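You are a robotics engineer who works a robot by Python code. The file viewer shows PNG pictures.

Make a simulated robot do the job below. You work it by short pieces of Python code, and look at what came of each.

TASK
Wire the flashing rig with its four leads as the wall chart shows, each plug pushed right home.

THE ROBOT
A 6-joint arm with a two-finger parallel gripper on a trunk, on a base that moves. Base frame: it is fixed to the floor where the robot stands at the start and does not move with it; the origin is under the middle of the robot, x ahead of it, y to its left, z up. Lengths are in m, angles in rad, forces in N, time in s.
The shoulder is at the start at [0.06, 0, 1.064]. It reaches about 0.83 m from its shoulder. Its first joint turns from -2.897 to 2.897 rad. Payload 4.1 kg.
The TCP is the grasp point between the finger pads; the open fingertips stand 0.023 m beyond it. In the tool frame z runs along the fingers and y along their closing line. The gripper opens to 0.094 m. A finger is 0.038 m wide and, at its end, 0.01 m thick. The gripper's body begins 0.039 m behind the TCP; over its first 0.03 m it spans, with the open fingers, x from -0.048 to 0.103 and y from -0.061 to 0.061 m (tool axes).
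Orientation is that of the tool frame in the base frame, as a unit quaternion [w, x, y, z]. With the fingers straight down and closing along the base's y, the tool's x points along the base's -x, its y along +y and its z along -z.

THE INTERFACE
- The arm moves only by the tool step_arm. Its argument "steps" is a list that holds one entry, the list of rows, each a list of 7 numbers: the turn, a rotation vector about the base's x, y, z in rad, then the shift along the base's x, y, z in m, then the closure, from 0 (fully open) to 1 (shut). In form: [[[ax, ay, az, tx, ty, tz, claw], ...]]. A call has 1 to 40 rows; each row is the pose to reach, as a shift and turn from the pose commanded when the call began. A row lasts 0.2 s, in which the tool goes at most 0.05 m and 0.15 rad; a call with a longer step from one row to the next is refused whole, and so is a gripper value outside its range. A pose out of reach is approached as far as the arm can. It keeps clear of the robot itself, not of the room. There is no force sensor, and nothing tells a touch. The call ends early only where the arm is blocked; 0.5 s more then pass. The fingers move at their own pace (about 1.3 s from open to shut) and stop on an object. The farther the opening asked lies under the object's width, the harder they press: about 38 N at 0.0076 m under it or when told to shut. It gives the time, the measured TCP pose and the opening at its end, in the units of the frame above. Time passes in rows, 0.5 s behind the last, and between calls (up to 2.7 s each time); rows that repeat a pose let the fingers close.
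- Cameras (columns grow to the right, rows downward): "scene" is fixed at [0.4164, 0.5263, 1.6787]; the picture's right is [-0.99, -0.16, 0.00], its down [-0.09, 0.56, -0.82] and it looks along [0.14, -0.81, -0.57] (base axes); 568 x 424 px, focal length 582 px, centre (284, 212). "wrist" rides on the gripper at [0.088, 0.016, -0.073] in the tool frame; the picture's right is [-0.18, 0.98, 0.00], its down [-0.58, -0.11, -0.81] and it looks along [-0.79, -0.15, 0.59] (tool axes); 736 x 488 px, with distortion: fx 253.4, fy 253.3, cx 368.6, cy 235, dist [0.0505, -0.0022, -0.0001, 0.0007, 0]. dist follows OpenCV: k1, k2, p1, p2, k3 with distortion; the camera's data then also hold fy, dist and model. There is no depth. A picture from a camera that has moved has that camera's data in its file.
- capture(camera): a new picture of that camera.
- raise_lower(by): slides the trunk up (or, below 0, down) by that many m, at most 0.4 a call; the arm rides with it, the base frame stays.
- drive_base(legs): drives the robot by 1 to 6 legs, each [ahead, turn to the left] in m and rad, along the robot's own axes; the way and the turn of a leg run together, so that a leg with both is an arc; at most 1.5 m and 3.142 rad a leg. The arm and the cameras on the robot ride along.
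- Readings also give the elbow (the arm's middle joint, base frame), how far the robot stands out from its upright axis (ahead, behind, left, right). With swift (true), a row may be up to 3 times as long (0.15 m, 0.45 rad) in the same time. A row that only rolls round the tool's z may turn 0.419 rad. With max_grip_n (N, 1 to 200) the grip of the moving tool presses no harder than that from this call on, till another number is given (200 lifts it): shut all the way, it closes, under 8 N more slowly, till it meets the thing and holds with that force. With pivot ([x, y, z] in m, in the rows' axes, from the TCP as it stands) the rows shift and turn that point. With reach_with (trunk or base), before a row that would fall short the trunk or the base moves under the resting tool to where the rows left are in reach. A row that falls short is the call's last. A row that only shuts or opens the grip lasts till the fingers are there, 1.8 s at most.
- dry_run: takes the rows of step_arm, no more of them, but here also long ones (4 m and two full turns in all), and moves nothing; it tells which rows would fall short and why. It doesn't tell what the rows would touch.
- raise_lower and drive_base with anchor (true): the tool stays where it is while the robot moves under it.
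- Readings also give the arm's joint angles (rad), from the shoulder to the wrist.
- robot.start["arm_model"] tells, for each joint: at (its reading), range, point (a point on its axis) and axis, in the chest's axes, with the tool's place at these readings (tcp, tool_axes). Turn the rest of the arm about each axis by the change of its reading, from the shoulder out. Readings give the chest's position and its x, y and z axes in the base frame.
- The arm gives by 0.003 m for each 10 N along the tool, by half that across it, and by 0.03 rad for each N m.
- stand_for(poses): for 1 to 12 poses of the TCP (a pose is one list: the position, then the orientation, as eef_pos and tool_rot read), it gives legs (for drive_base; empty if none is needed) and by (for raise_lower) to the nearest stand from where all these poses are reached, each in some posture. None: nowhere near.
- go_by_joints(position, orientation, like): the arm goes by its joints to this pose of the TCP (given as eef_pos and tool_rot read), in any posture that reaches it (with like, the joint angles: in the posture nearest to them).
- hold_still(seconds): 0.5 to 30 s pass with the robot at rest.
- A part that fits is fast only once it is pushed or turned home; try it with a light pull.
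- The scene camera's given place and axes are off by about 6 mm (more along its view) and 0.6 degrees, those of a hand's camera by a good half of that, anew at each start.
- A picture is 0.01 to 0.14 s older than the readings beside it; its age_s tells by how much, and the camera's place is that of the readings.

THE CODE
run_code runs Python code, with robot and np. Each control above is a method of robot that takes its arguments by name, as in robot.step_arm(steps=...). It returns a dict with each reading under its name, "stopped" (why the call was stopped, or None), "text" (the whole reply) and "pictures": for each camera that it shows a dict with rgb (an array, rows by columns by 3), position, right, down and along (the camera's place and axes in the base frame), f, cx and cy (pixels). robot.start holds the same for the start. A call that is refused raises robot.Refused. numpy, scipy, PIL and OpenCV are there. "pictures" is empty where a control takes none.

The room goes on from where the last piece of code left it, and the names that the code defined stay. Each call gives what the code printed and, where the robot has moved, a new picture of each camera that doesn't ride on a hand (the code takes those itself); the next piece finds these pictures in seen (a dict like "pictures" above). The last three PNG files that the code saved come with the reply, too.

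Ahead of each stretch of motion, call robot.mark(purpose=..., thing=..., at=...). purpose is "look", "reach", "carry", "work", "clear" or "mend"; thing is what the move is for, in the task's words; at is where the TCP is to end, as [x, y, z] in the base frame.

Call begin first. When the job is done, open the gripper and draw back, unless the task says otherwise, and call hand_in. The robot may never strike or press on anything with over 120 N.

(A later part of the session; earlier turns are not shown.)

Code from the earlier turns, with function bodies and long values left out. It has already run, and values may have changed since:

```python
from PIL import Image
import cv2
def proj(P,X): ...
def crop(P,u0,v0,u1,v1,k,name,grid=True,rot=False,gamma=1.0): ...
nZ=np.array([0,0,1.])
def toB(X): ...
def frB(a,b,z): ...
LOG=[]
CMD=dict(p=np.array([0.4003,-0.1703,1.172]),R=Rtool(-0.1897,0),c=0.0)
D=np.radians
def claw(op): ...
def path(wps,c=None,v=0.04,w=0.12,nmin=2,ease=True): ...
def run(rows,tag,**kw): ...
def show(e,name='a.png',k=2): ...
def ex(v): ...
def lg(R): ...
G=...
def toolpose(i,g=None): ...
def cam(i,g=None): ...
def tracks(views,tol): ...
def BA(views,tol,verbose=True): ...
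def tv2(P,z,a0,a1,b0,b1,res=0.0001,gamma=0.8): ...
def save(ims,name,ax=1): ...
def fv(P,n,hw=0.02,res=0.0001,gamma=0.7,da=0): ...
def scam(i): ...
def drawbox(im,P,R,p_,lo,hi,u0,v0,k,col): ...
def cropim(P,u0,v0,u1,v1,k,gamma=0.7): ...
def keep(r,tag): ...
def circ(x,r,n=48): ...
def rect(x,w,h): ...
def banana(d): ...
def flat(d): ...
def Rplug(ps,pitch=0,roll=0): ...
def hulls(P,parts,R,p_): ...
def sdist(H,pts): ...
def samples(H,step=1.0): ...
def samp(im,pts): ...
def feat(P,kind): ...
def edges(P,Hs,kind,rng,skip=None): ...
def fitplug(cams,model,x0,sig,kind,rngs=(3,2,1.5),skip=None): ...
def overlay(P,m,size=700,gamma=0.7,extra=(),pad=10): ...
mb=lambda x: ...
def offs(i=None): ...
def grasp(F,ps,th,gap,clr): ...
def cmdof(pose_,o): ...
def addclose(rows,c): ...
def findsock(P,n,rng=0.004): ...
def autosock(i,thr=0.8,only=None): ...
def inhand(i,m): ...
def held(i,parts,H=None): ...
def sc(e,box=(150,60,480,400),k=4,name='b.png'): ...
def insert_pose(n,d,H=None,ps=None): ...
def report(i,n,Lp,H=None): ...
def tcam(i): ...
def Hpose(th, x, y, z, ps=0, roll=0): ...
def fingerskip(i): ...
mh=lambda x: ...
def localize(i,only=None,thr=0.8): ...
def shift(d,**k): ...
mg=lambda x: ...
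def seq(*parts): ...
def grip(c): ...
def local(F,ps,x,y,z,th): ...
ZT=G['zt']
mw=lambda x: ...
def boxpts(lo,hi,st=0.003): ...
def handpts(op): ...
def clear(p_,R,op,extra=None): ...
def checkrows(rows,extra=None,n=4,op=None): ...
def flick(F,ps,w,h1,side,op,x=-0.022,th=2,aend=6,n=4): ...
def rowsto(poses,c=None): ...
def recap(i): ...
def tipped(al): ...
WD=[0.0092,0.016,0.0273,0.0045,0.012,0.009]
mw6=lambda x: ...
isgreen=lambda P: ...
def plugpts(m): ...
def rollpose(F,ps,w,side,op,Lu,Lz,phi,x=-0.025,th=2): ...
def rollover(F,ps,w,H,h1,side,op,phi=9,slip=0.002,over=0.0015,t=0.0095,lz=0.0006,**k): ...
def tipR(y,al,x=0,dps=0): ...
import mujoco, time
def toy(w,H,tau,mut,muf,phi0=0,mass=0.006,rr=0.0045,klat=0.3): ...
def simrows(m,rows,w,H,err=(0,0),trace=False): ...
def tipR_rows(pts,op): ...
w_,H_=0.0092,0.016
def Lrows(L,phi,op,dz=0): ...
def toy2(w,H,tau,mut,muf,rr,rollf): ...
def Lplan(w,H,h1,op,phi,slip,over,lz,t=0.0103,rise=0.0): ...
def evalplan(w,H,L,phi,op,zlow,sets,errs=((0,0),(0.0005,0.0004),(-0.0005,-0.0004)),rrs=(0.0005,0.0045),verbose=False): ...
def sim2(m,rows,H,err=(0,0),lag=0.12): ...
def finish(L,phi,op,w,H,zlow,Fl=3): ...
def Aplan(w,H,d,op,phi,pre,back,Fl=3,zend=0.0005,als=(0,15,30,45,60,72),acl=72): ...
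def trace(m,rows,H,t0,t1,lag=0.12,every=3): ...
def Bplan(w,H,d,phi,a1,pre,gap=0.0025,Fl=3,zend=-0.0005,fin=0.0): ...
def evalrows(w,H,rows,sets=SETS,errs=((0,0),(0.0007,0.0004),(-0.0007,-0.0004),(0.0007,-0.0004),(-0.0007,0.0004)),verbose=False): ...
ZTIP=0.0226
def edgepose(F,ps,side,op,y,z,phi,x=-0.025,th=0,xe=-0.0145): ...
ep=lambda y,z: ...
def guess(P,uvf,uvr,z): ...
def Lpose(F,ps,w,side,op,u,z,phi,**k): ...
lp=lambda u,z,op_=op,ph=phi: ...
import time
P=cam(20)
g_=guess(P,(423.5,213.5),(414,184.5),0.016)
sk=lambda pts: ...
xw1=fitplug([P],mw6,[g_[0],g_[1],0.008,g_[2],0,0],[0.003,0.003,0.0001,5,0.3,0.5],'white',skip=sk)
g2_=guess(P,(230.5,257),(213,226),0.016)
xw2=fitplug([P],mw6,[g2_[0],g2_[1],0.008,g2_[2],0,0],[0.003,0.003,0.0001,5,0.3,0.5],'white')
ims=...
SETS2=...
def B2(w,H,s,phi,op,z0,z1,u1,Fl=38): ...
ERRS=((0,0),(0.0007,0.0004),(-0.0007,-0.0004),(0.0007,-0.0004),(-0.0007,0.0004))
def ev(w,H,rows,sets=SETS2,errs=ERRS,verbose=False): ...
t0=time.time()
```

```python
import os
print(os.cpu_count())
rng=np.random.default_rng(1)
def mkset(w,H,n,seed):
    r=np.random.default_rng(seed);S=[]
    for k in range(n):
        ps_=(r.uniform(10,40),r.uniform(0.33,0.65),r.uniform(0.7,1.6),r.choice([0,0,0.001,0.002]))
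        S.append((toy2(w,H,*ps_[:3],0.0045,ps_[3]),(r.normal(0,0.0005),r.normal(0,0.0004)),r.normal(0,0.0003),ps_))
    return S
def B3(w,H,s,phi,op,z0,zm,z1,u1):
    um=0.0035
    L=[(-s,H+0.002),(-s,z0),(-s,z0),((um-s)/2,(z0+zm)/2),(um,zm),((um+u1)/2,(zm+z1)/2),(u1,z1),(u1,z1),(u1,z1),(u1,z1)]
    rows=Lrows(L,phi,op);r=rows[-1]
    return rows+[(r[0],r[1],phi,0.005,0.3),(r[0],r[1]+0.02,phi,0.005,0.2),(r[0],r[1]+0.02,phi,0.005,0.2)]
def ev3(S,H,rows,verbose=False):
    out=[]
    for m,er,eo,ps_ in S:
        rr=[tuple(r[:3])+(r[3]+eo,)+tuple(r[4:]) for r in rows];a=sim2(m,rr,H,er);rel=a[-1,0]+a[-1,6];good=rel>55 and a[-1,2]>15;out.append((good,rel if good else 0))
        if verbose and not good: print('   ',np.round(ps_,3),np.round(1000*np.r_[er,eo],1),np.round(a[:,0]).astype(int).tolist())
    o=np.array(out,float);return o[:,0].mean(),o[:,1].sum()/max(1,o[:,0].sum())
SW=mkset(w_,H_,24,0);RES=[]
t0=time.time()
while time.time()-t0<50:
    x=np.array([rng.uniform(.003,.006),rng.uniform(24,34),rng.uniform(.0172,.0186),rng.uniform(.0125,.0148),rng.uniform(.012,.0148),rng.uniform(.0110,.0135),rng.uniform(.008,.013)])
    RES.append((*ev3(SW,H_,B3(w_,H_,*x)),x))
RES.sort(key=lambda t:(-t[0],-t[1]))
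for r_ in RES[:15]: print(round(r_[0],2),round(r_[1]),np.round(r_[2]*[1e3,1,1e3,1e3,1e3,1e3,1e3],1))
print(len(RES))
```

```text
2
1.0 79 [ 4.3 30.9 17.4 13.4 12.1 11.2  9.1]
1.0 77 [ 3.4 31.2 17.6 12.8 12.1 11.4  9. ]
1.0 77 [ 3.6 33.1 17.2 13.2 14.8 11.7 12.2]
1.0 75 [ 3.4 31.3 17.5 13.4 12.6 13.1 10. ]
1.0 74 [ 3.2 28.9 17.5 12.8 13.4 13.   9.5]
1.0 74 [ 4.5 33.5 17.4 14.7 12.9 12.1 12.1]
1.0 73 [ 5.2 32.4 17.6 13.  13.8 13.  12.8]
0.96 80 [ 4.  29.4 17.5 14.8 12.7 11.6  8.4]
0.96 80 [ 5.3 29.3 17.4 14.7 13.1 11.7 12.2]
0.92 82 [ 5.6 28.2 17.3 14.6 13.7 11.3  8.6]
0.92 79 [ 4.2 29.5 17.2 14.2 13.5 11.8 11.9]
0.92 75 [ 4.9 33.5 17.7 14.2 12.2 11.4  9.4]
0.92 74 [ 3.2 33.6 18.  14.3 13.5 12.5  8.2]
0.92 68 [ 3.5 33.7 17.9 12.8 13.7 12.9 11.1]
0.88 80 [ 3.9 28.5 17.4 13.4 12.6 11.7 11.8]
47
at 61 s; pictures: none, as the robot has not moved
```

```python
def toy3(w,H,tau,mut,muf,rollf,rr,ri,kg,mass=0.008,damp=1e-5,klat=0.3):
    W=mass*9.81;k=tau*1e-3*W/(np.pi/2);t=0.0102
    def fing(n,sg):
        return f'''<body name="{n}" gravcomp="1"><joint name="{n}" type="slide" axis="0 {sg} 0" damping="{kg*0.006}"/><inertial pos="0 0 0" mass="0.1" diaginertia="1e-4 1e-4 1e-4"/>
        <geom name="{n}a" type="box" size="0.019 {(t-rr-ri)/2} 0.015" pos="0 {sg*((t-rr-ri)/2+ri)} 0.015"/>
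        <geom name="{n}b" type="box" size="0.019 0.002 0.015" pos="0 {sg*0.002} {0.015+ri}"/>
        <geom name="{n}d" type="capsule" size="{max(ri,1e-4)} 0.010" euler="0 90 0" pos="0 {sg*max(ri,3e-4)} {max(ri,3e-4)}"/>
        <geom name="{n}c" type="capsule" size="{rr} 0.010" euler="0 90 0" pos="0 {sg*(t-rr)} {rr}"/></body>'''
    cd=f'condim="6" friction="{muf} {muf} {rollf} {rollf} {rollf}"' if rollf else f'friction="{muf} {muf} 0 0 0"'
    pairs=''.join(f'<pair geom1="plug" geom2="{n}{c}" {cd} solref="0.004 1" solimp="0.95 0.99 0.001"/>' for n in('lead','trail') for c in('abcd' if ri else 'abc'))
    pairs+=''.join(f'<pair geom1="tab" geom2="{n}{c}" friction="{muf} {muf} 0 0 0" solref="0.004 1"/>' for n in('lead','trail') for c in'ac')
    xml=f'''<mujoco><option timestep="0.001" cone="elliptic" impratio="20" integrator="implicitfast"/><default><geom contype="0" conaffinity="0"/></default><worldbody>
    <geom name="tab" type="plane" size="1 1 1"/>
    <body name="plug" pos="0 {-w/2} {H/2}"><joint name="py" type="slide" axis="0 1 0" stiffness="{klat}" damping="0.02" armature="0.002"/><joint name="pz" type="slide" axis="0 0 1" damping="0.02" armature="0.002"/><joint name="pr" type="hinge" axis="-1 0 0" stiffness="{k}" damping="{damp}" armature="5e-7"/>
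    <geom name="plug" type="box" size="0.0137 {w/2} {H/2}" mass="{mass}"/></body>
    <body name="hand" gravcomp="1"><joint name="hy" type="slide" axis="0 1 0" damping="250"/><joint name="hz" type="slide" axis="0 0 1" damping="180"/><joint name="hr" type="hinge" axis="1 0 0" damping="1.5" armature="0.01"/><inertial pos="0 0 0" mass="2" diaginertia="0.01 0.01 0.01"/>{fing('lead',1)}{fing('trail',-1)}</body>
    </worldbody><contact><pair geom1="plug" geom2="tab" friction="{mut} {mut} 0 0 0" solref="0.004 1" solimp="0.95 0.99 0.001"/>{pairs}</contact>
    <actuator><position joint="hy" kp="6700"/><position joint="hz" kp="3300"/><position joint="hr" kp="33"/><position joint="lead" kp="{kg}" forcerange="-38 38"/><position joint="trail" kp="{kg}" forcerange="-38 38"/></actuator>
    <equality><joint joint1="lead" joint2="trail" solref="0.003 1" solimp="0.99 0.999 0.001"/></equality></mujoco>'''
    return mujoco.MjModel.from_xml_string(xml)
def mkset(w,H,n,seed,mt=(0.33,0.65)):
    r=np.random.default_rng(seed);S=[]
    for k in range(n):
        ps_=(r.uniform(10,40),r.uniform(*mt),r.uniform(0.7,1.6),r.choice([0,0,0.0005,0.002]),r.choice([0.0005,0.003,0.0045]),r.choice([0,0,0.001]),r.choice([10000,30000]))
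        S.append((toy3(w,H,*ps_,damp=r.choice([1e-5,1e-4])),(r.normal(0,0.0005),r.normal(0,0.0004)),r.normal(0,0.0003),ps_))
    return S
SW=mkset(w_,H_,60,1)
for x in [(3.8,31,17.4,13.2,12.5,11.8,9.8),(3.8,28,17.4,13.2,12.5,11.8,9.8),(4.5,28,17.4,13.2,12.5,11.8,11),(3.8,26,17.4,13.2,12.0,11.0,11),(3.8,28,17.8,13.2,12.5,11.8,9.8),(3.8,28,17.0,13.2,12.5,11.8,9.8),(5,28,17.2,13.2,12.5,11.8,10.5),(3,28,17.6,13.2,12.5,11.8,10.5)]:
    print(x,ev3(SW,H_,B3(w_,H_,*(np.array(x)*[1e-3,1,1e-3,1e-3,1e-3,1e-3,1e-3]))))
print(ev3(SW,H_,B3(w_,H_,0.0038,28,0.0174,0.0132,0.0125,0.0118,0.0098),True))
```

```text
(3.8, 31, 17.4, 13.2, 12.5, 11.8, 9.8) (np.float64(0.85), np.float64(75.50674076839279))
(3.8, 28, 17.4, 13.2, 12.5, 11.8, 9.8) (np.float64(0.8166666666666667), np.float64(75.86500589076932))
(4.5, 28, 17.4, 13.2, 12.5, 11.8, 11) (np.float64(0.8333333333333334), np.float64(76.07436582997913))
(3.8, 26, 17.4, 13.2, 12.0, 11.0, 11) (np.float64(0.8166666666666667), np.float64(77.02764538495359))
(3.8, 28, 17.8, 13.2, 12.5, 11.8, 9.8) (np.float64(0.7833333333333333), np.float64(73.42481163590664))
(3.8, 28, 17.0, 13.2, 12.5, 11.8, 9.8) (np.float64(0.7666666666666667), np.float64(78.95842776647852))
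(5, 28, 17.2, 13.2, 12.5, 11.8, 10.5) (np.float64(0.8166666666666667), np.float64(77.91165439692801))
(3, 28, 17.6, 13.2, 12.5, 11.8, 10.5) (np.float64(0.7666666666666667), np.float64(74.24162467885543))
    [   22.093     0.395     0.936     0.        0.004     0.    10000.   ] [ 0.5 -1.1 -0.6] [0, 1, 5, 18, 32, 40, 40, 40, 40, 35, 19, 1]
    [   33.613     0.391     1.422     0.        0.        0.    10000.   ] [ 0.5 -0.  -0.4] [0, 0, 5, 18, 31, 31, 31, 31, 31, 31, 26, 26]
    [   33.553     0.424     1.392     0.        0.004     0.    30000.   ] [-0.6  0.3 -0.2] [0, 0, 4, 17, 30, 31, 31, 31, 31, 31, 26, 26]
    [   26.109     0.474     1.562     0.        0.        0.001 10000.   ] [-0.2 -0.8  0.1] [0, 0, 5, 18, 31, 49, 34, 33, 33, 33, 27, 26]
    [   10.679     0.368     1.024     0.        0.        0.001 30000.   ] [-0.1  0.1 -0.5] [0, 0, 5, 17, 30, 37, 38, 38, 38, 29, 17, 17]
    [   10.595     0.356     0.895     0.        0.003     0.    10000.   ] [ 0.2 -0.1 -0.3] [0, 0, 5, 18, 31, 35, 35, 35, 35, 30, 21, 0]
    [   14.912     0.338     0.759     0.        0.004     0.    30000.   ] [0.5 0.1 0.2] [0, 0, 5, 17, 34, 36, 36, 36, 36, 26, 24, 0]
    [   35.124     0.348     1.047     0.002     0.003     0.    30000.   ] [ 0.2  0.4 -0.1] [0, 0, 4, 16, 29, 33, 33, 33, 33, 29, 20, 19]
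    [   27.549     0.351     0.747     0.        0.004     0.    30000.   ] [-0.7 -0.  -0.5] [0, 0, 4, 16, 30, 32, 32, 32, 32, 24, 22, 0]
    [   39.623     0.46      0.97      0.        0.004     0.    10000.   ] [-0.1 -0.1 -0.5] [0, 0, 5, 17, 31, 41, 41, 41, 41, 36, 14, 0]
    [   29.387     0.419     1.34      0.        0.004     0.    30000.   ] [-0.3 -0.2  0.6] [0, 0, 5, 17, 30, -9, 0, 0, 0, 0, -3, -7]
(np.float64(0.8166666666666667), np.float64(75.86729986803645))
at 61 s; pictures: none, as the robot has not moved
```

```python
def B4(w,H,x,mode,Fl=4,zl=0.0015):
    rows=B3(w,H,*x)[:-3];r=rows[-1];phi,op=r[2],r[3]
    uR=r[0]-op/2*np.cos(D(phi));zR=r[1]-op/2*np.sin(D(phi))
    def at(t,o,F): 
        p=phi*(1-t);zmin=0.0060*np.sin(D(p))+0.0045*(1-np.cos(D(p)));z=max(zmin,zR*(1-t))+zl*t
        return (uR+op/2*np.cos(D(p)),z+op/2*np.sin(D(p)),p,o,0.2,F)
    if mode=='light': rows+=[(r[0],r[1],phi,0.005,0.3,Fl)]+[at(t,0.005,Fl) for t in(1/3,2/3,1,1)]
    else: rows+=[r]+[at(t,op,38) for t in(1/3,2/3,1,1)]
    e=rows[-1];return rows+[(e[0],e[1],0,0.005,0.4),(e[0],e[1]+0.02,0,0.005,0.2),(e[0],e[1]+0.02,0,0.005,0.2)]
def ev4(S,H,rows):
    out=[]
    for m,er,eo,ps_ in S:
        rr=[tuple(r[:3])+(r[3]+eo,)+tuple(r[4:]) for r in rows];a=sim2(m,rr,H,er);out.append(round(a[-1,0]+a[-1,6]) if a[-1,2]>15 else -1)
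    return out
xB=(0.004,29.5,0.0175,0.0132,0.0125,0.0118,0.0102)
print('light',ev4(SW,H_,B4(w_,H_,xB,'light')))
print('cage ',ev4(SW,H_,B4(w_,H_,xB,'cage')))
F1=frB(xw1[0],xw1[1],ZT)
for side in(1,-1):
  for y,z in((0.0006,0.0132),(0.0148,0.0118)):
    p_,R=edgepose(F1,xw1[3],side,0.0175,side*y,z,29.5)
    print(side,np.round(toB(p_),4),[(k,round(1000*v,1)) for k,v in sorted(clear(p_,R,0.0175).items(),key=lambda t:t[1])[:5]])
```

```text
light [90, 89, 90, 89, 90, 88, 54, 0, 89, 90, 88, 90, 86, 0, 89, 89, 88, 88, 88, 85, 89, 77, 85, 0, 89, 89, 89, 0, 90, 88, 90, 85, 89, 89, 89, 89, 88, 90, 90, 88, 89, 89, 89, 89, 90, 89, 90, 87, 51, 89, 88, -1, 88, 89, 0, 87, 88, 88, 90, 89]
cage  [80, 89, 88, 84, 85, 88, 71, 0, 79, 86, 89, 85, 84, 0, 89, 84, 89, 84, 87, 73, 79, 0, 78, 0, 82, 83, 87, 0, 88, 82, 89, 80, 79, 87, 80, 84, 84, 88, 90, 89, 89, 79, 88, 80, 85, 83, 88, 73, 80, 89, 83, 82, 84, 85, 0, 86, 83, 89, 88, 80]
1 [ 0.6979 -0.321   0.8293] [(('fingers', 'bench'), -0.7), (('block', 'dock'), 19.4), (('rail', 'flash'), 30.1), (('rail', 'bench'), 33.9), (('fingers', 'flash'), 36.3)]
1 [ 0.7035 -0.3079  0.8279] [(('fingers', 'bench'), -2.1), (('block', 'dock'), 16.1), (('rail', 'flash'), 20.4), (('fingers', 'flash'), 27.1), (('rail', 'bench'), 32.5)]
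-1 [ 0.7123 -0.2877  0.8293] [(('block', 'flash'), -14.8), (('rail', 'flash'), -12.3), (('fingers', 'bench'), -0.7), (('fingers', 'flash'), 13.5), (('rail', 'bench'), 33.9)]
-1 [ 0.7066 -0.3007  0.8279] [(('block', 'flash'), -10.6), (('rail', 'flash'), -7.8), (('fingers', 'bench'), -2.1), (('fingers', 'flash'), 19.1), (('block', 'dock'), 29.2)]
at 61 s; pictures: none, as the robot has not moved
```

```python
print(G['fg'],offs())
o=offs()
pre=cmdof(edgepose(F1,xw1[3],1,0.0175,0.0006,0.0205,29.5),o)
up=(CMD['p']+nZ*0.011-Rplug(xw1[3])[:,1]*0.0005,CMD['R'])
mid=(pre[0]+nZ*0.002+(CMD['p']-pre[0])*np.array([.45,.45,0]),ex(lg(pre[1]@CMD['R'].T)*0.5)@CMD['R'])
rows=path([up,mid,pre],v=0.012,w=0.12)
rows[:,6]=CMD['c'];rows[2:,6]=claw(0.0179)
print(len(rows));checkrows(rows,{'w1':(plugpts(mw6(xw1)),0),'w2':(plugpts(mw6(xw2)),0)},n=6)
print(np.round(rows*[1,1,1,1e3,1e3,1e3,1],3))
for r_ in rows:
    c=clear(CMD['p']+r_[3:6]+o[0],o[1]@ex(r_[:3])@CMD['R'],0.0175,{'w1':(plugpts(mw6(xw1)),0)});print(round(1000*c['fingers','w1'],1),end=' ')
```

```text
[ 0.0184  0.0221 -0.0286  0.001 ] (array([ 0.0001, -0.0001, -0.0006]), array([[ 1.    , -0.0001, -0.0028],
       [ 0.0001,  1.    ,  0.0012],
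       [ 0.0028, -0.0012,  1.    ]]))
6
clearance mm [(('fingers', 'w1'), 2.8), (('fingers', 'bench'), 7.1), (('block', 'dock'), 19.6), (('rail', 'w2'), 26.6), (('rail', 'flash'), 30.8), (('fingers', 'flash'), 36.3)]
[[ 0.     0.     0.    -0.187 -0.256  4.928  0.815]
 [ 0.002 -0.001  0.002 -0.14  -0.378 10.937  0.815]
 [ 0.081 -0.058  0.071  5.407  1.111  8.487  0.81 ]
 [ 0.163 -0.116  0.144 10.427  2.328  6.625  0.81 ]
 [ 0.218 -0.156  0.192 13.332  2.953  5.745  0.81 ]
 [ 0.235 -0.168  0.208 14.156  3.113  5.541  0.81 ]]
2.4 7.4 5.2 3.6 4.0 4.2
at 61 s; pictures: none, as the robot has not moved
```

```python
robot.mark(purpose='reach',thing='white lead plug',at=[float(x) for x in pre[0]])
e=run(rows,'pre tip w1');i=len(LOG)-1;recap(i);localize(i,['PHONE','TEST','DATA'])
show(e);P=cam(i);Image.fromarray(overlay(P,mw6(xw1),pad=25)).save('b.png')
```

```text
21 pre tip w1 rows 6 t 62.3 stopped None cmd [ 0.6978 -0.3209  0.8373] err mm [-1.2 -0.8 -0.7] rot mrad [ 0.2  0.8 -0.3] open 0.0181 trunk [-0.494, 0.096]
loc 21 specks 7 ['PHONE', 'TEST'] corr [-0.8  0.5  1.   0.4 -0.7 -0.1] med px 0.05
at 62 s; pictures: scene, a.png, b.png
```

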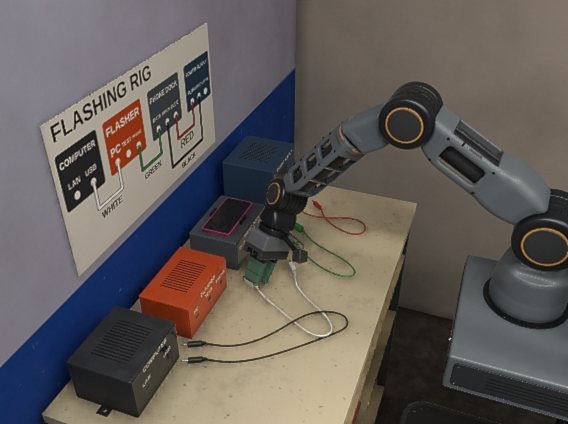

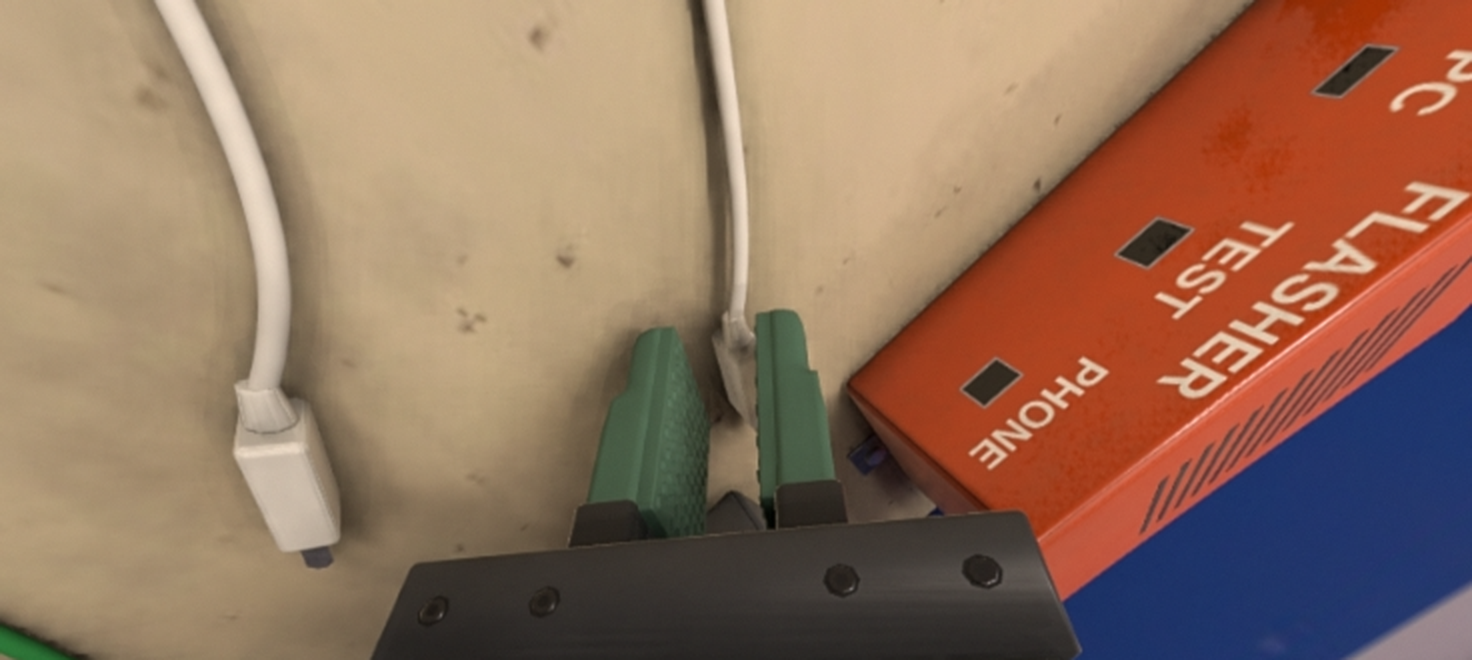

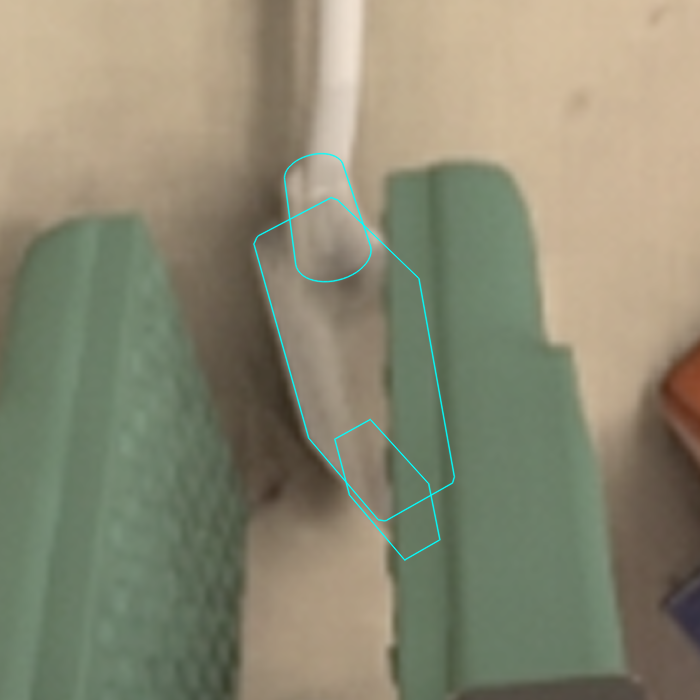

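```python
def edges_in(i,F,ps,op=None):
    R,p_=toolpose(i);op=op or LOG[i]['r']['opening'];Rp=Rplug(ps)
    for nm,sg in(('left',1),('right',-1)):
        print(nm,[np.round(1000*(Rp.T@(p_+R@np.array([x,sg*op/2,ZTIP])-np.r_[F[:2],ZT])),2) for x in(-0.019,0.003)])
edges_in(21,F1,xw1[3]);print(offs(),offs(20))
print([ (j,LOG[j]['r']['opening'],round(0.094*(1-LOG[j]['cmd']['c']),4)) for j in range(8,22) if 'cmd' in LOG[j]])
# finger gap in the pictures
for j in(18,20,21):
    im=LOG[j]['P']['rgb'].astype(float);g_=im[...,1]-im[...,0]
    for v in(175,200):
        row=g_[v-2:v+3,300:420].mean(0);s_=np.where((row[:-1]-0)*(row[1:]-0)<0)[0];print(j,v,np.round([300+k+row[k]/(row[k]-row[k+1]) for k in s_],2))
```

```text
left [array([-5.8 ,  0.28, 20.65]), array([-27.8 ,   0.27,  20.73])]
right [array([ -5.83, -15.48,  11.76]), array([-27.83, -15.5 ,  11.84])]
(array([ 0.    , -0.0007, -0.0005]), array([[ 1.    , -0.0007,  0.0011],
       [ 0.0007,  1.    ,  0.0001],
       [-0.0011, -0.0001,  1.    ]])) (array([ 0.0001, -0.0001, -0.0006]), array([[ 1.    , -0.0001, -0.0028],
       [ 0.0001,  1.    ,  0.0012],
       [ 0.0028, -0.0012,  1.    ]]))
[(8, 0.0107, 0.0), (9, 0.0107, 0.0), (10, 0.0107, 0.0), (11, 0.0107, 0.0), (12, 0.0107, 0.0), (13, 0.0283, 0.028), (14, 0.0297, 0.03), (15, 0.0297, 0.03), (16, 0.0297, 0.03), (17, 0.0297, 0.03), (18, 0.0172, 0.0173), (19, 0.0624, 0.062), (20, 0.0169, 0.0174), (21, 0.0181, 0.0179)]
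18 175 [316.64 342.49 376.45 401.65]
18 200 [306.5  350.62 377.05 409.96]
20 175 [316.82 342.88 376.06 401.9 ]
20 200 [306.67 351.27 376.77 410.02]
21 175 [315.95 342.25 377.24 402.76]
21 200 [305.51 350.72 378.12 411.39]
at 62 s; pictures: none, as the robot has not moved
```

```python
o=offs()
def EP(y,z,phi=29.5,op=0.0175,F=None,ps=None,side=1): return cmdof(edgepose(F1 if F is None else F,xw1[3] if ps is None else ps,side,op,y,z,phi),o)
pr=EP(0.0006,0.0140)
robot.mark(purpose='work',thing='white lead plug',at=[float(x) for x in EP(0.0148,0.0118)[0]])
rows=seq(grip(claw(0.0174)),lambda:path([pr],v=0.004))
e=run(rows,'press w1');i=len(LOG)-1;localize(i,['PHONE','TEST'])
edges_in(i,F1,xw1[3]);P=cam(i);Image.fromarray(overlay(P,mw6(xw1),pad=25)).save('b.png')
```

```text
22 press w1 rows 4 t 63.5 stopped None cmd [ 0.6977 -0.3203  0.8307] err mm [ 0.7 -1.2  2. ] rot mrad [ 1.1  4.8 -0.3] open 0.0182 trunk [-0.494, 0.096]
loc 22 specks 5 ['PHONE', 'TEST'] corr [ 0.   0.2  0.9 -0.5  0.8 -0.2] med px 0.06
left [array([-6.25,  1.32, 16.51]), array([-28.25,   1.32,  16.59])]
right [array([ -6.28, -14.52,   7.54]), array([-28.28, -14.52,   7.62])]
at 63 s; pictures: scene, b.png
```

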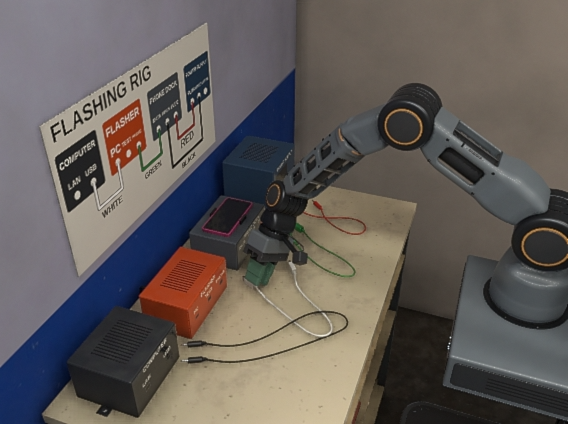

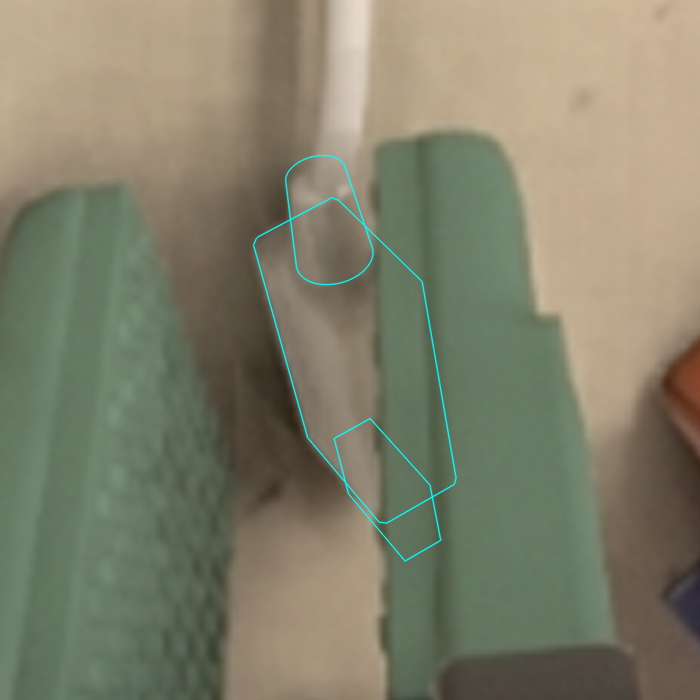

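```python
def B5(w,H,s,phi,op,z0,zm,z1,u1,delay,Fl=5,zl=0.0015,unroll=True,phi1=None):
    um=0.0035;phi1=phi1 or phi
    L=[(-s,H+0.002),(-s,z0),(-s,z0),((um-s)/2,(z0+zm)/2),(um,zm),((um+u1)/2,(zm+z1)/2),(u1,z1)]
    rows=Lrows(L,phi,op);r=rows[-1]
    uR=r[0]-op/2*np.cos(D(phi));zR=r[1]-op/2*np.sin(D(phi))
    def at(t):
        p=phi*(1-t);z=zR*(1-t)+zl*t
        return (uR+op/2*np.cos(D(p)),z+op/2*np.sin(D(p)),p)
    T=np.arange(0.1,2.01,0.1)
    for t in T:
        tt=np.clip(t/1.2,0,1) if unroll else np.clip((t-0.9)/0.9,0,1)
        rows.append(at(tt)+((op,0.1) if t<=delay else (0.005,0.1,Fl)))
    e=rows[-1];return rows+[(e[0],e[1],0,0.005,0.2),(e[0],e[1]+0.02,0,0.005,0.2),(e[0],e[1]+0.02,0,0.005,0.2)]
SW2=[(m,(er[0]*0.6,er[1]),eo,ps_) for m,er,eo,ps_ in SW[:40]]
def sc_(a): a=np.array(a);return round(float(np.mean(a>=84)),2),round(float(np.mean(a>=65)),2)
for op in(0.0182,0.0177):
  for z1,u1 in((0.0118,0.0102),(0.0122,0.012)):
    print(op,z1,u1,[(un,dl,sc_(ev4(SW2,H_,B5(w_,H_,0.0033,29.5,op,0.0135,0.0125,z1,u1,dl,unroll=un)))) for un in(True,False) for dl in(0.1,0.6)])
```

```text
0.0182 0.0118 0.0102 [(True, 0.1, (0.68, 0.8)), (True, 0.6, (0.17, 0.6)), (False, 0.1, (0.55, 0.72)), (False, 0.6, (0.35, 0.57))]
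0.0182 0.0122 0.012 [(True, 0.1, (0.45, 0.65)), (True, 0.6, (0.23, 0.57)), (False, 0.1, (0.42, 0.62)), (False, 0.6, (0.35, 0.57))]
0.0177 0.0118 0.0102 [(True, 0.1, (0.75, 0.85)), (True, 0.6, (0.6, 0.82)), (False, 0.1, (0.72, 0.8)), (False, 0.6, (0.7, 0.8))]
0.0177 0.0122 0.012 [(True, 0.1, (0.7, 0.8)), (True, 0.6, (0.68, 0.82)), (False, 0.1, (0.65, 0.8)), (False, 0.6, (0.65, 0.8))]
at 63 s; pictures: none, as the robot has not moved
```

```python
y0=0.0006;dz=0.0003
way=[EP(y0+0.0034,0.0131+dz),EP(y0+0.0068,0.0125+dz),EP(y0+0.0102,0.0121+dz),EP(y0+0.0135,0.0118+dz)]
rows=rowsto(way);rows=addclose(rows,1.0)
checkrows(rows,op=0.0177)
e=run(rows,'tip w1',max_grip_n=8);i=len(LOG)-1;recap(i);localize(i,['PHONE','TEST'])
edges_in(i,F1,xw1[3]);P=cam(i);crop(P,300,130,430,260,7,'b.png',gamma=0.7);sc(e,(220,240,310,320),10,'a.png')
```

```text
clearance mm [(('fingers', 'bench'), -1.3), (('block', 'dock'), 16.5), (('rail', 'flash'), 21.0), (('fingers', 'flash'), 27.4)]
23 tip w1 rows 5 t 69.7 stopped None cmd [ 0.7031 -0.3079  0.8288] err mm [-0.  -1.2  3.4] rot mrad [ 2.  -3.6 -0.3] open 0.0139 trunk [-0.494, 0.096]
loc 23 specks 5 ['PHONE', 'TEST'] corr [ 0.   0.2  1.  -0.1  0.5  0.4] med px 0.1
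left [array([-5.54, 12.93, 15.52]), array([-27.54,  12.92,  15.47])]
right [array([-5.52,  0.86,  8.63]), array([-27.52,   0.85,   8.59])]
at 70 s; pictures: scene, b.png, a.png
```

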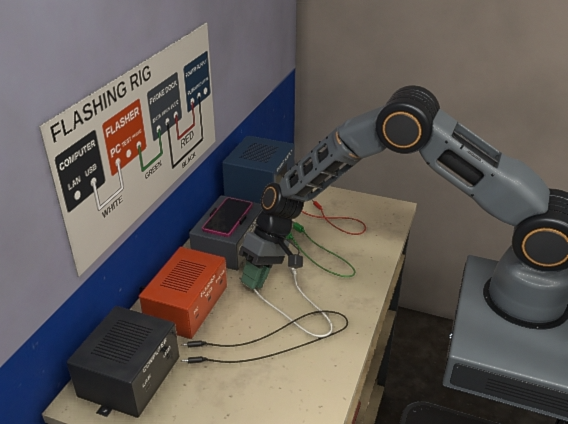

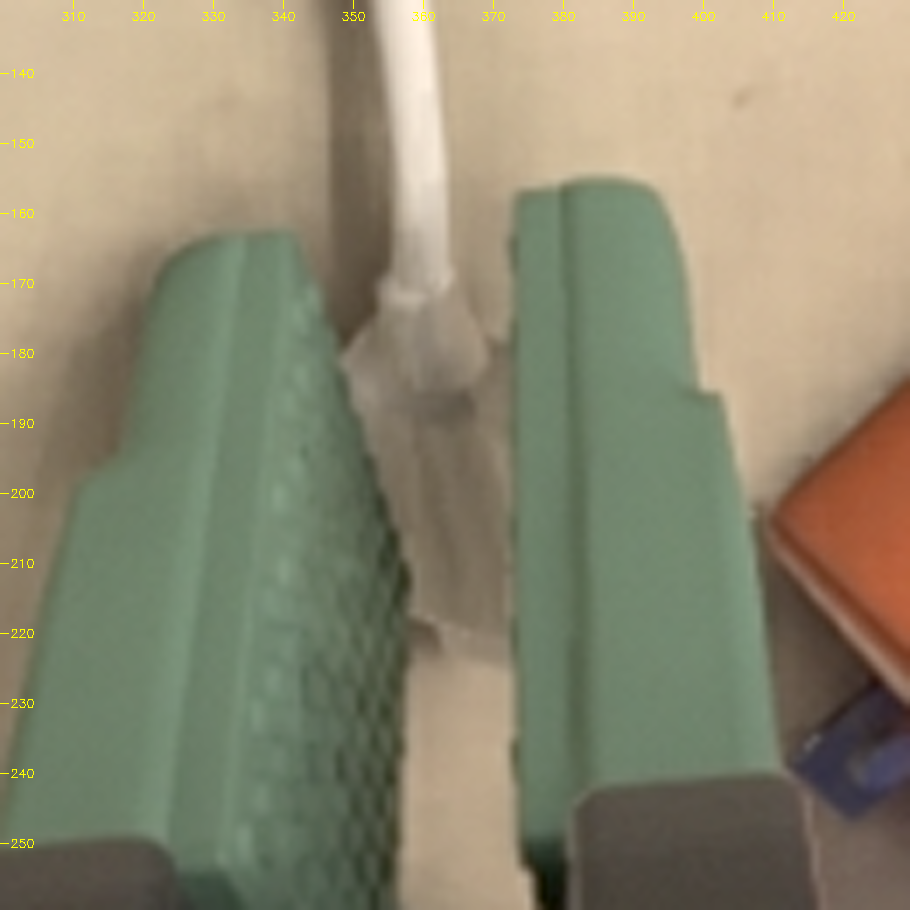

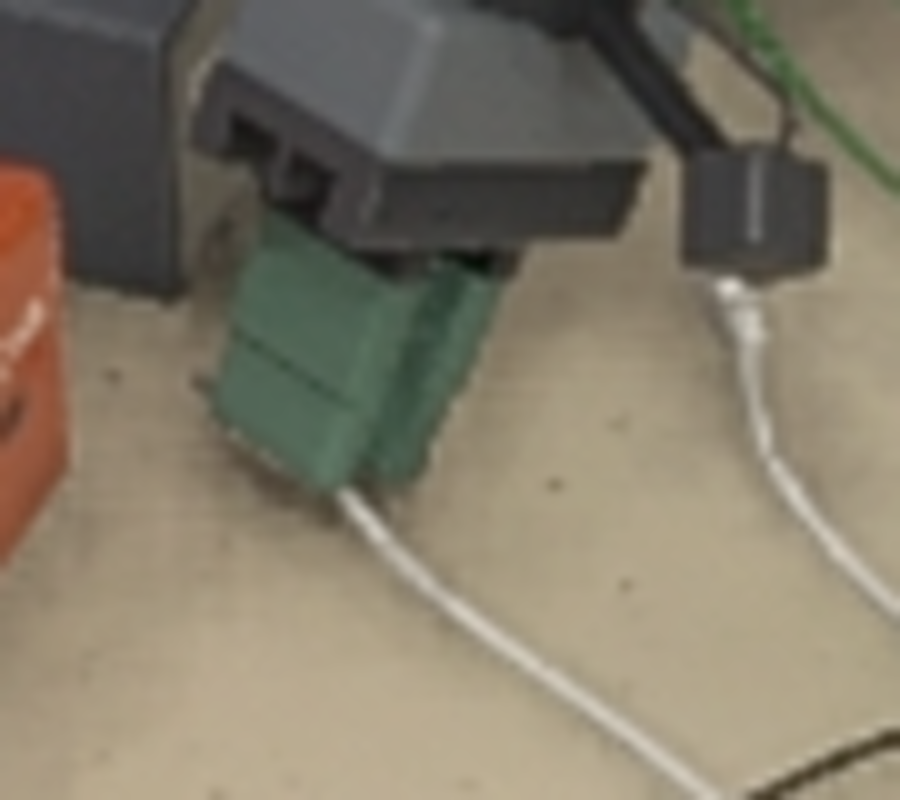

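```python
def tipped(F,ps,w,H,al,du=0,dx=0,dps=0,side=1,dims=None):
    Rp=Rplug(ps);a=D(al);u=w/2+du+H/2*np.sin(a)-w/2*np.cos(a);z=H/2*np.cos(a)+w/2*np.sin(a)
    return flat(dims or WD),Rplug(ps+dps,0,-side*al),np.r_[F[:2],ZT]+Rp[:,1]*u*side+nZ*z+Rp[:,0]*dx
def wire(P,m,box,k=9,gamma=0.7,dims=None,st=(60,215)):
    u0,v0,u1,v1=box;a=P['rgb'][v0:v1,u0:u1].astype(float);a=255*np.clip((a-st[0])/(st[1]-st[0]),0,1)**gamma
    im=np.ascontiguousarray(cv2.resize(a.astype(np.uint8),None,fx=k,fy=k,interpolation=cv2.INTER_CUBIC))
    if m is None: return im
    tf=lambda X:np.round(((proj(P,X@m[1].T+m[2])-[u0,v0]+.5)*k-.5)*16).astype(np.int32)
    Q=m[0][0];lo,hi=Q.min(0),Q.max(0);C=np.array([[x,y,z] for x in(lo[0],hi[0]) for y in(lo[1],hi[1]) for z in(lo[2],hi[2])]);U=tf(C)
    for a_ in range(8):
        for b_ in range(a_+1,8):
            if bin(a_^b_).count('1')==1: cv2.line(im,tuple(map(int,U[a_])),tuple(map(int,U[b_])),(0,255,255),1,cv2.LINE_AA,4)
    for Q in m[0][1:]: cv2.polylines(im,[cv2.convexHull(tf(Q))],True,(255,255,0),1,cv2.LINE_AA,4)
    return im
P=cam(23);bx=(340,160,385,232)
Image.fromarray(np.hstack([wire(P,None,bx)]+[wire(P,tipped(F1,xw1[3],w_,H_,al,du),bx) for al,du in((30,0.002),(38,0.001),(46,0.0))])).save('a.png')
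print(LOG[23]['r']['text'])
```

```text
Traceback (most recent call last):
  File "code86", line 17, in <module>
    print(LOG[23]['r']['text'])
          ~~~~~~~~~~~~^^^^^^^^
KeyError: 'text'
at 70 s; pictures: a.png
```

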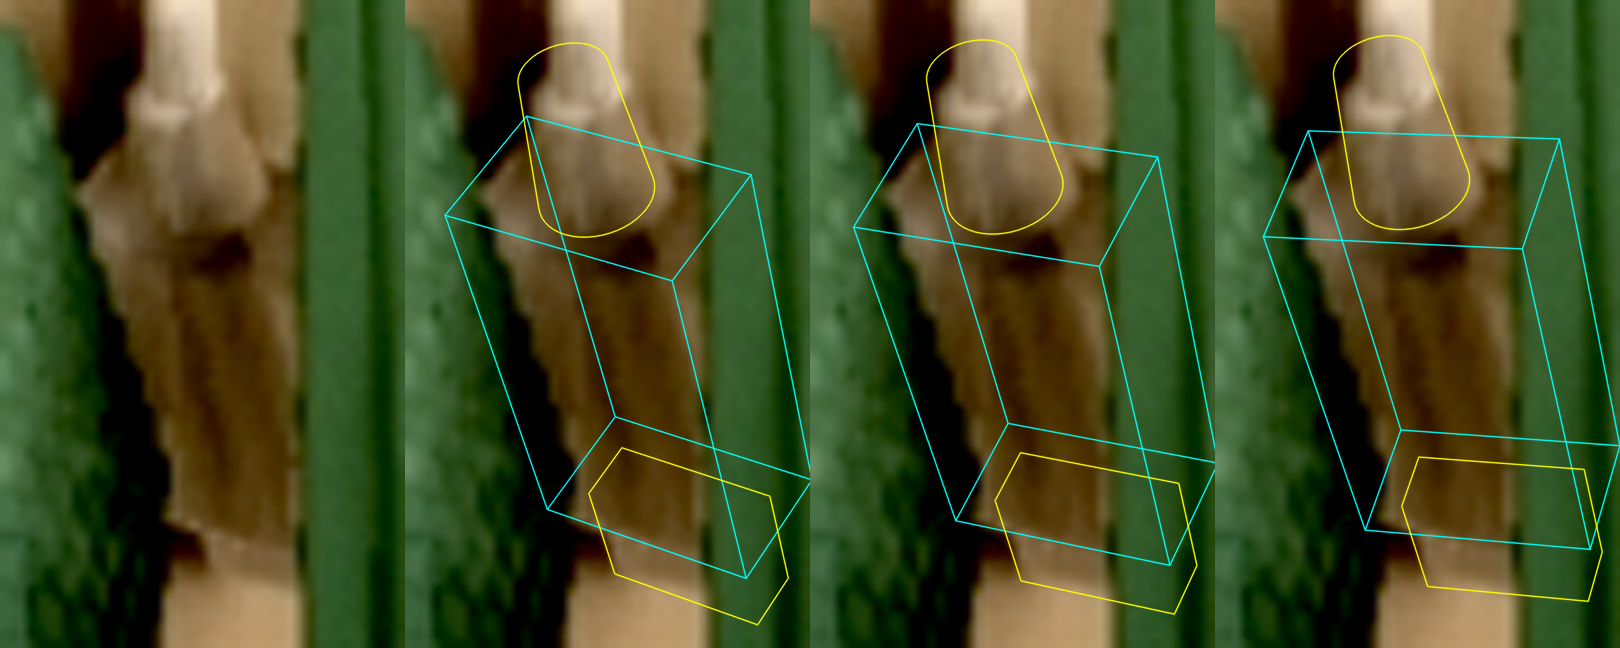

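```python
rows=np.array([np.r_[np.zeros(6),claw(0.0177)]])
e=run(rows,'reopen w1',max_grip_n=200);i=len(LOG)-1;recap(i);localize(i,['PHONE','TEST'])
edges_in(i,F1,xw1[3]);P=cam(i);bx=(336,160,385,232)
Image.fromarray(np.hstack([wire(P,None,bx)]+[wire(P,tipped(F1,xw1[3],w_,H_,al,du,0.0008),bx) for al,du in((32,0.004),(38,0.003),(46,0.001))])).save('a.png')
```

```text
24 reopen w1 rows 1 t 73.2 stopped None cmd [ 0.7031 -0.3079  0.8288] err mm [-1.5 -0.4  1.6] rot mrad [0.2 1.9 3.5] open 0.017 trunk [-0.494, 0.096]
loc 24 specks 5 ['PHONE', 'TEST'] corr [ 0.6  0.8 -0.7  0.3  0.3 -0.4] med px 0.12
left [array([-7.37, 14.92, 13.41]), array([-29.37,  14.91,  13.46])]
right [array([-7.38,  0.14,  5.02]), array([-29.38,   0.12,   5.07])]
at 73 s; pictures: scene, a.png
```

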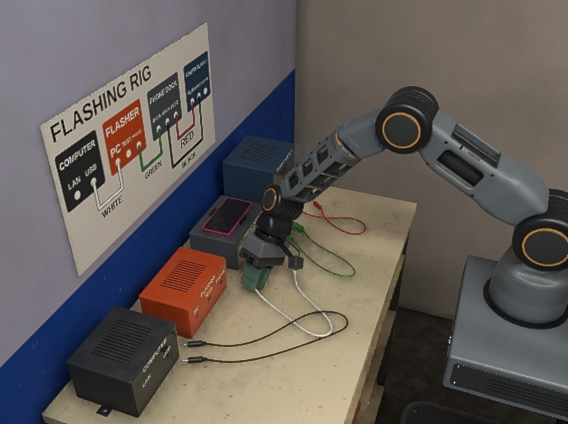

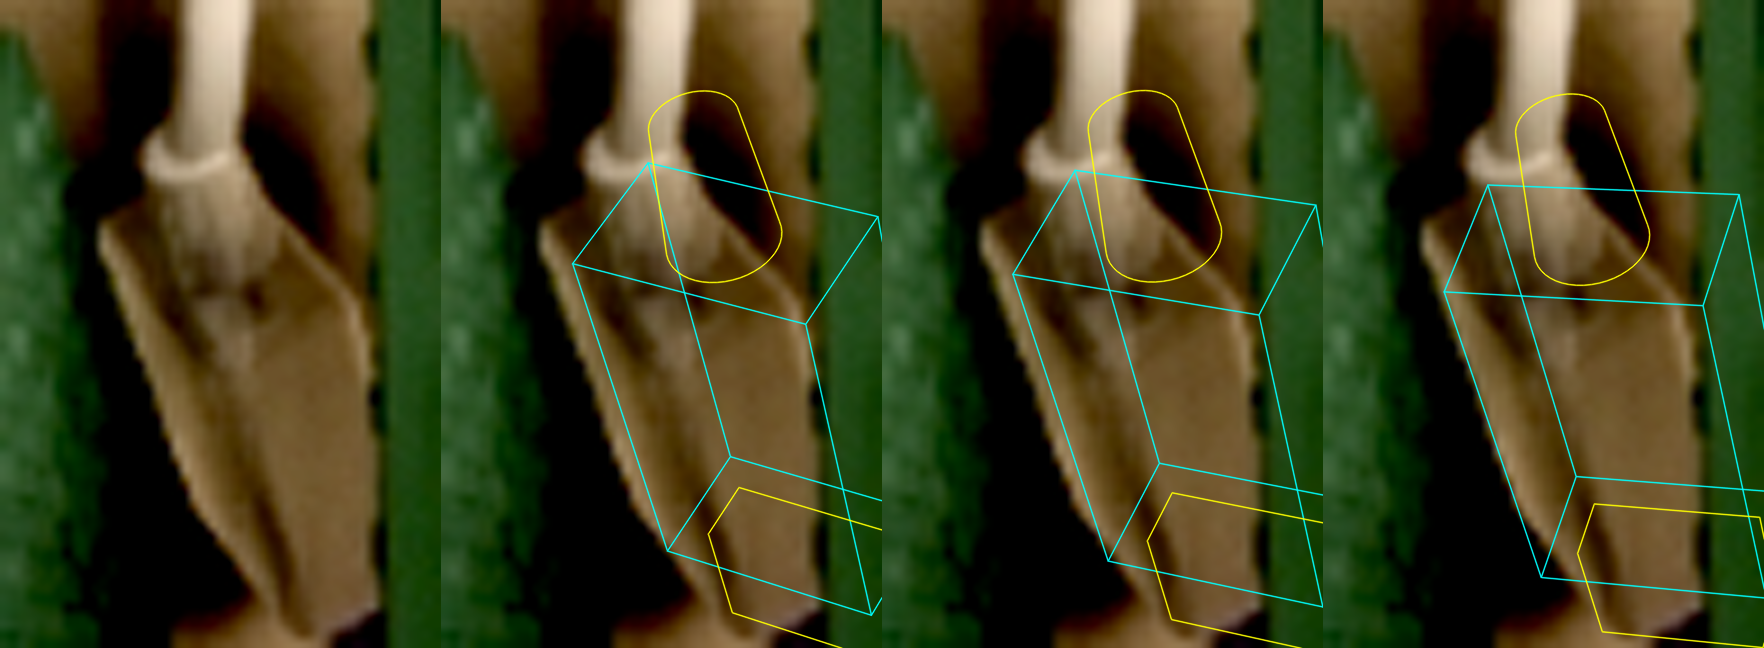

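```python
def tryrows(eo=0,s=0.0033,opn=0.0177):
    phi=29.5;op=0.0177
    L=[(-s,H_+0.002),(-s,0.0137),(-s,0.0137),(-s+0.0034,0.0131),(-s+0.0068,0.0125),(-s+0.0102,0.0121),(-s+0.0135,0.0118)]
    rows=Lrows(L,phi,op);rows=[tuple(r[:3])+(r[3]+eo,0.2) for r in rows];r=rows[-1]
    return rows+[r,r,(r[0],r[1],phi,0.005,0.4,8),(r[0],r[1],phi,0.005,0.6,8),(r[0],r[1],phi,opn,0.15),(r[0],r[1],phi,0.017,0.4)]
r=np.random.default_rng(5);ABC=[];t0=time.time()
while time.time()-t0<45:
    ps_=(r.uniform(9,60),r.uniform(0.2,0.9),r.uniform(0.5,2.0),r.choice([0,0,0.0003,0.001,0.003]),r.uniform(0.0003,0.0015),r.choice([0,0,0.001]),r.choice([10000,30000]))
    er=(r.normal(0,0.0005),r.normal(0,0.0003));eo=r.normal(0,0.0005);dm=r.choice([1e-5,1e-4])
    a=sim2(toy3(w_,H_,*ps_,damp=dm),tryrows(eo,opn=r.uniform(0.017,0.0195)),H_,er);ABC.append((ps_,er,eo,dm,a))
ok=[t for t in ABC if abs(t[4][9,5]-13.9)<0.7 and abs(t[4][9,0]-32)<6]
print(len(ABC),len(ok),len([t for t in ok if abs(t[4][-1,0])<8]))
for t in ok[:40]: print(np.round(t[0][:3],2),t[0][3],np.round(1000*np.r_[t[0][4:6],t[1],t[2]],1),np.round(t[4][:,0]).astype(int).tolist(),'op',round(t[4][9,5],1),'dz',round(t[4][9,4],1),'y',round(t[4][9,1],1))
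```

```text
487 0 0
at 73 s; pictures: none, as the robot has not moved
```

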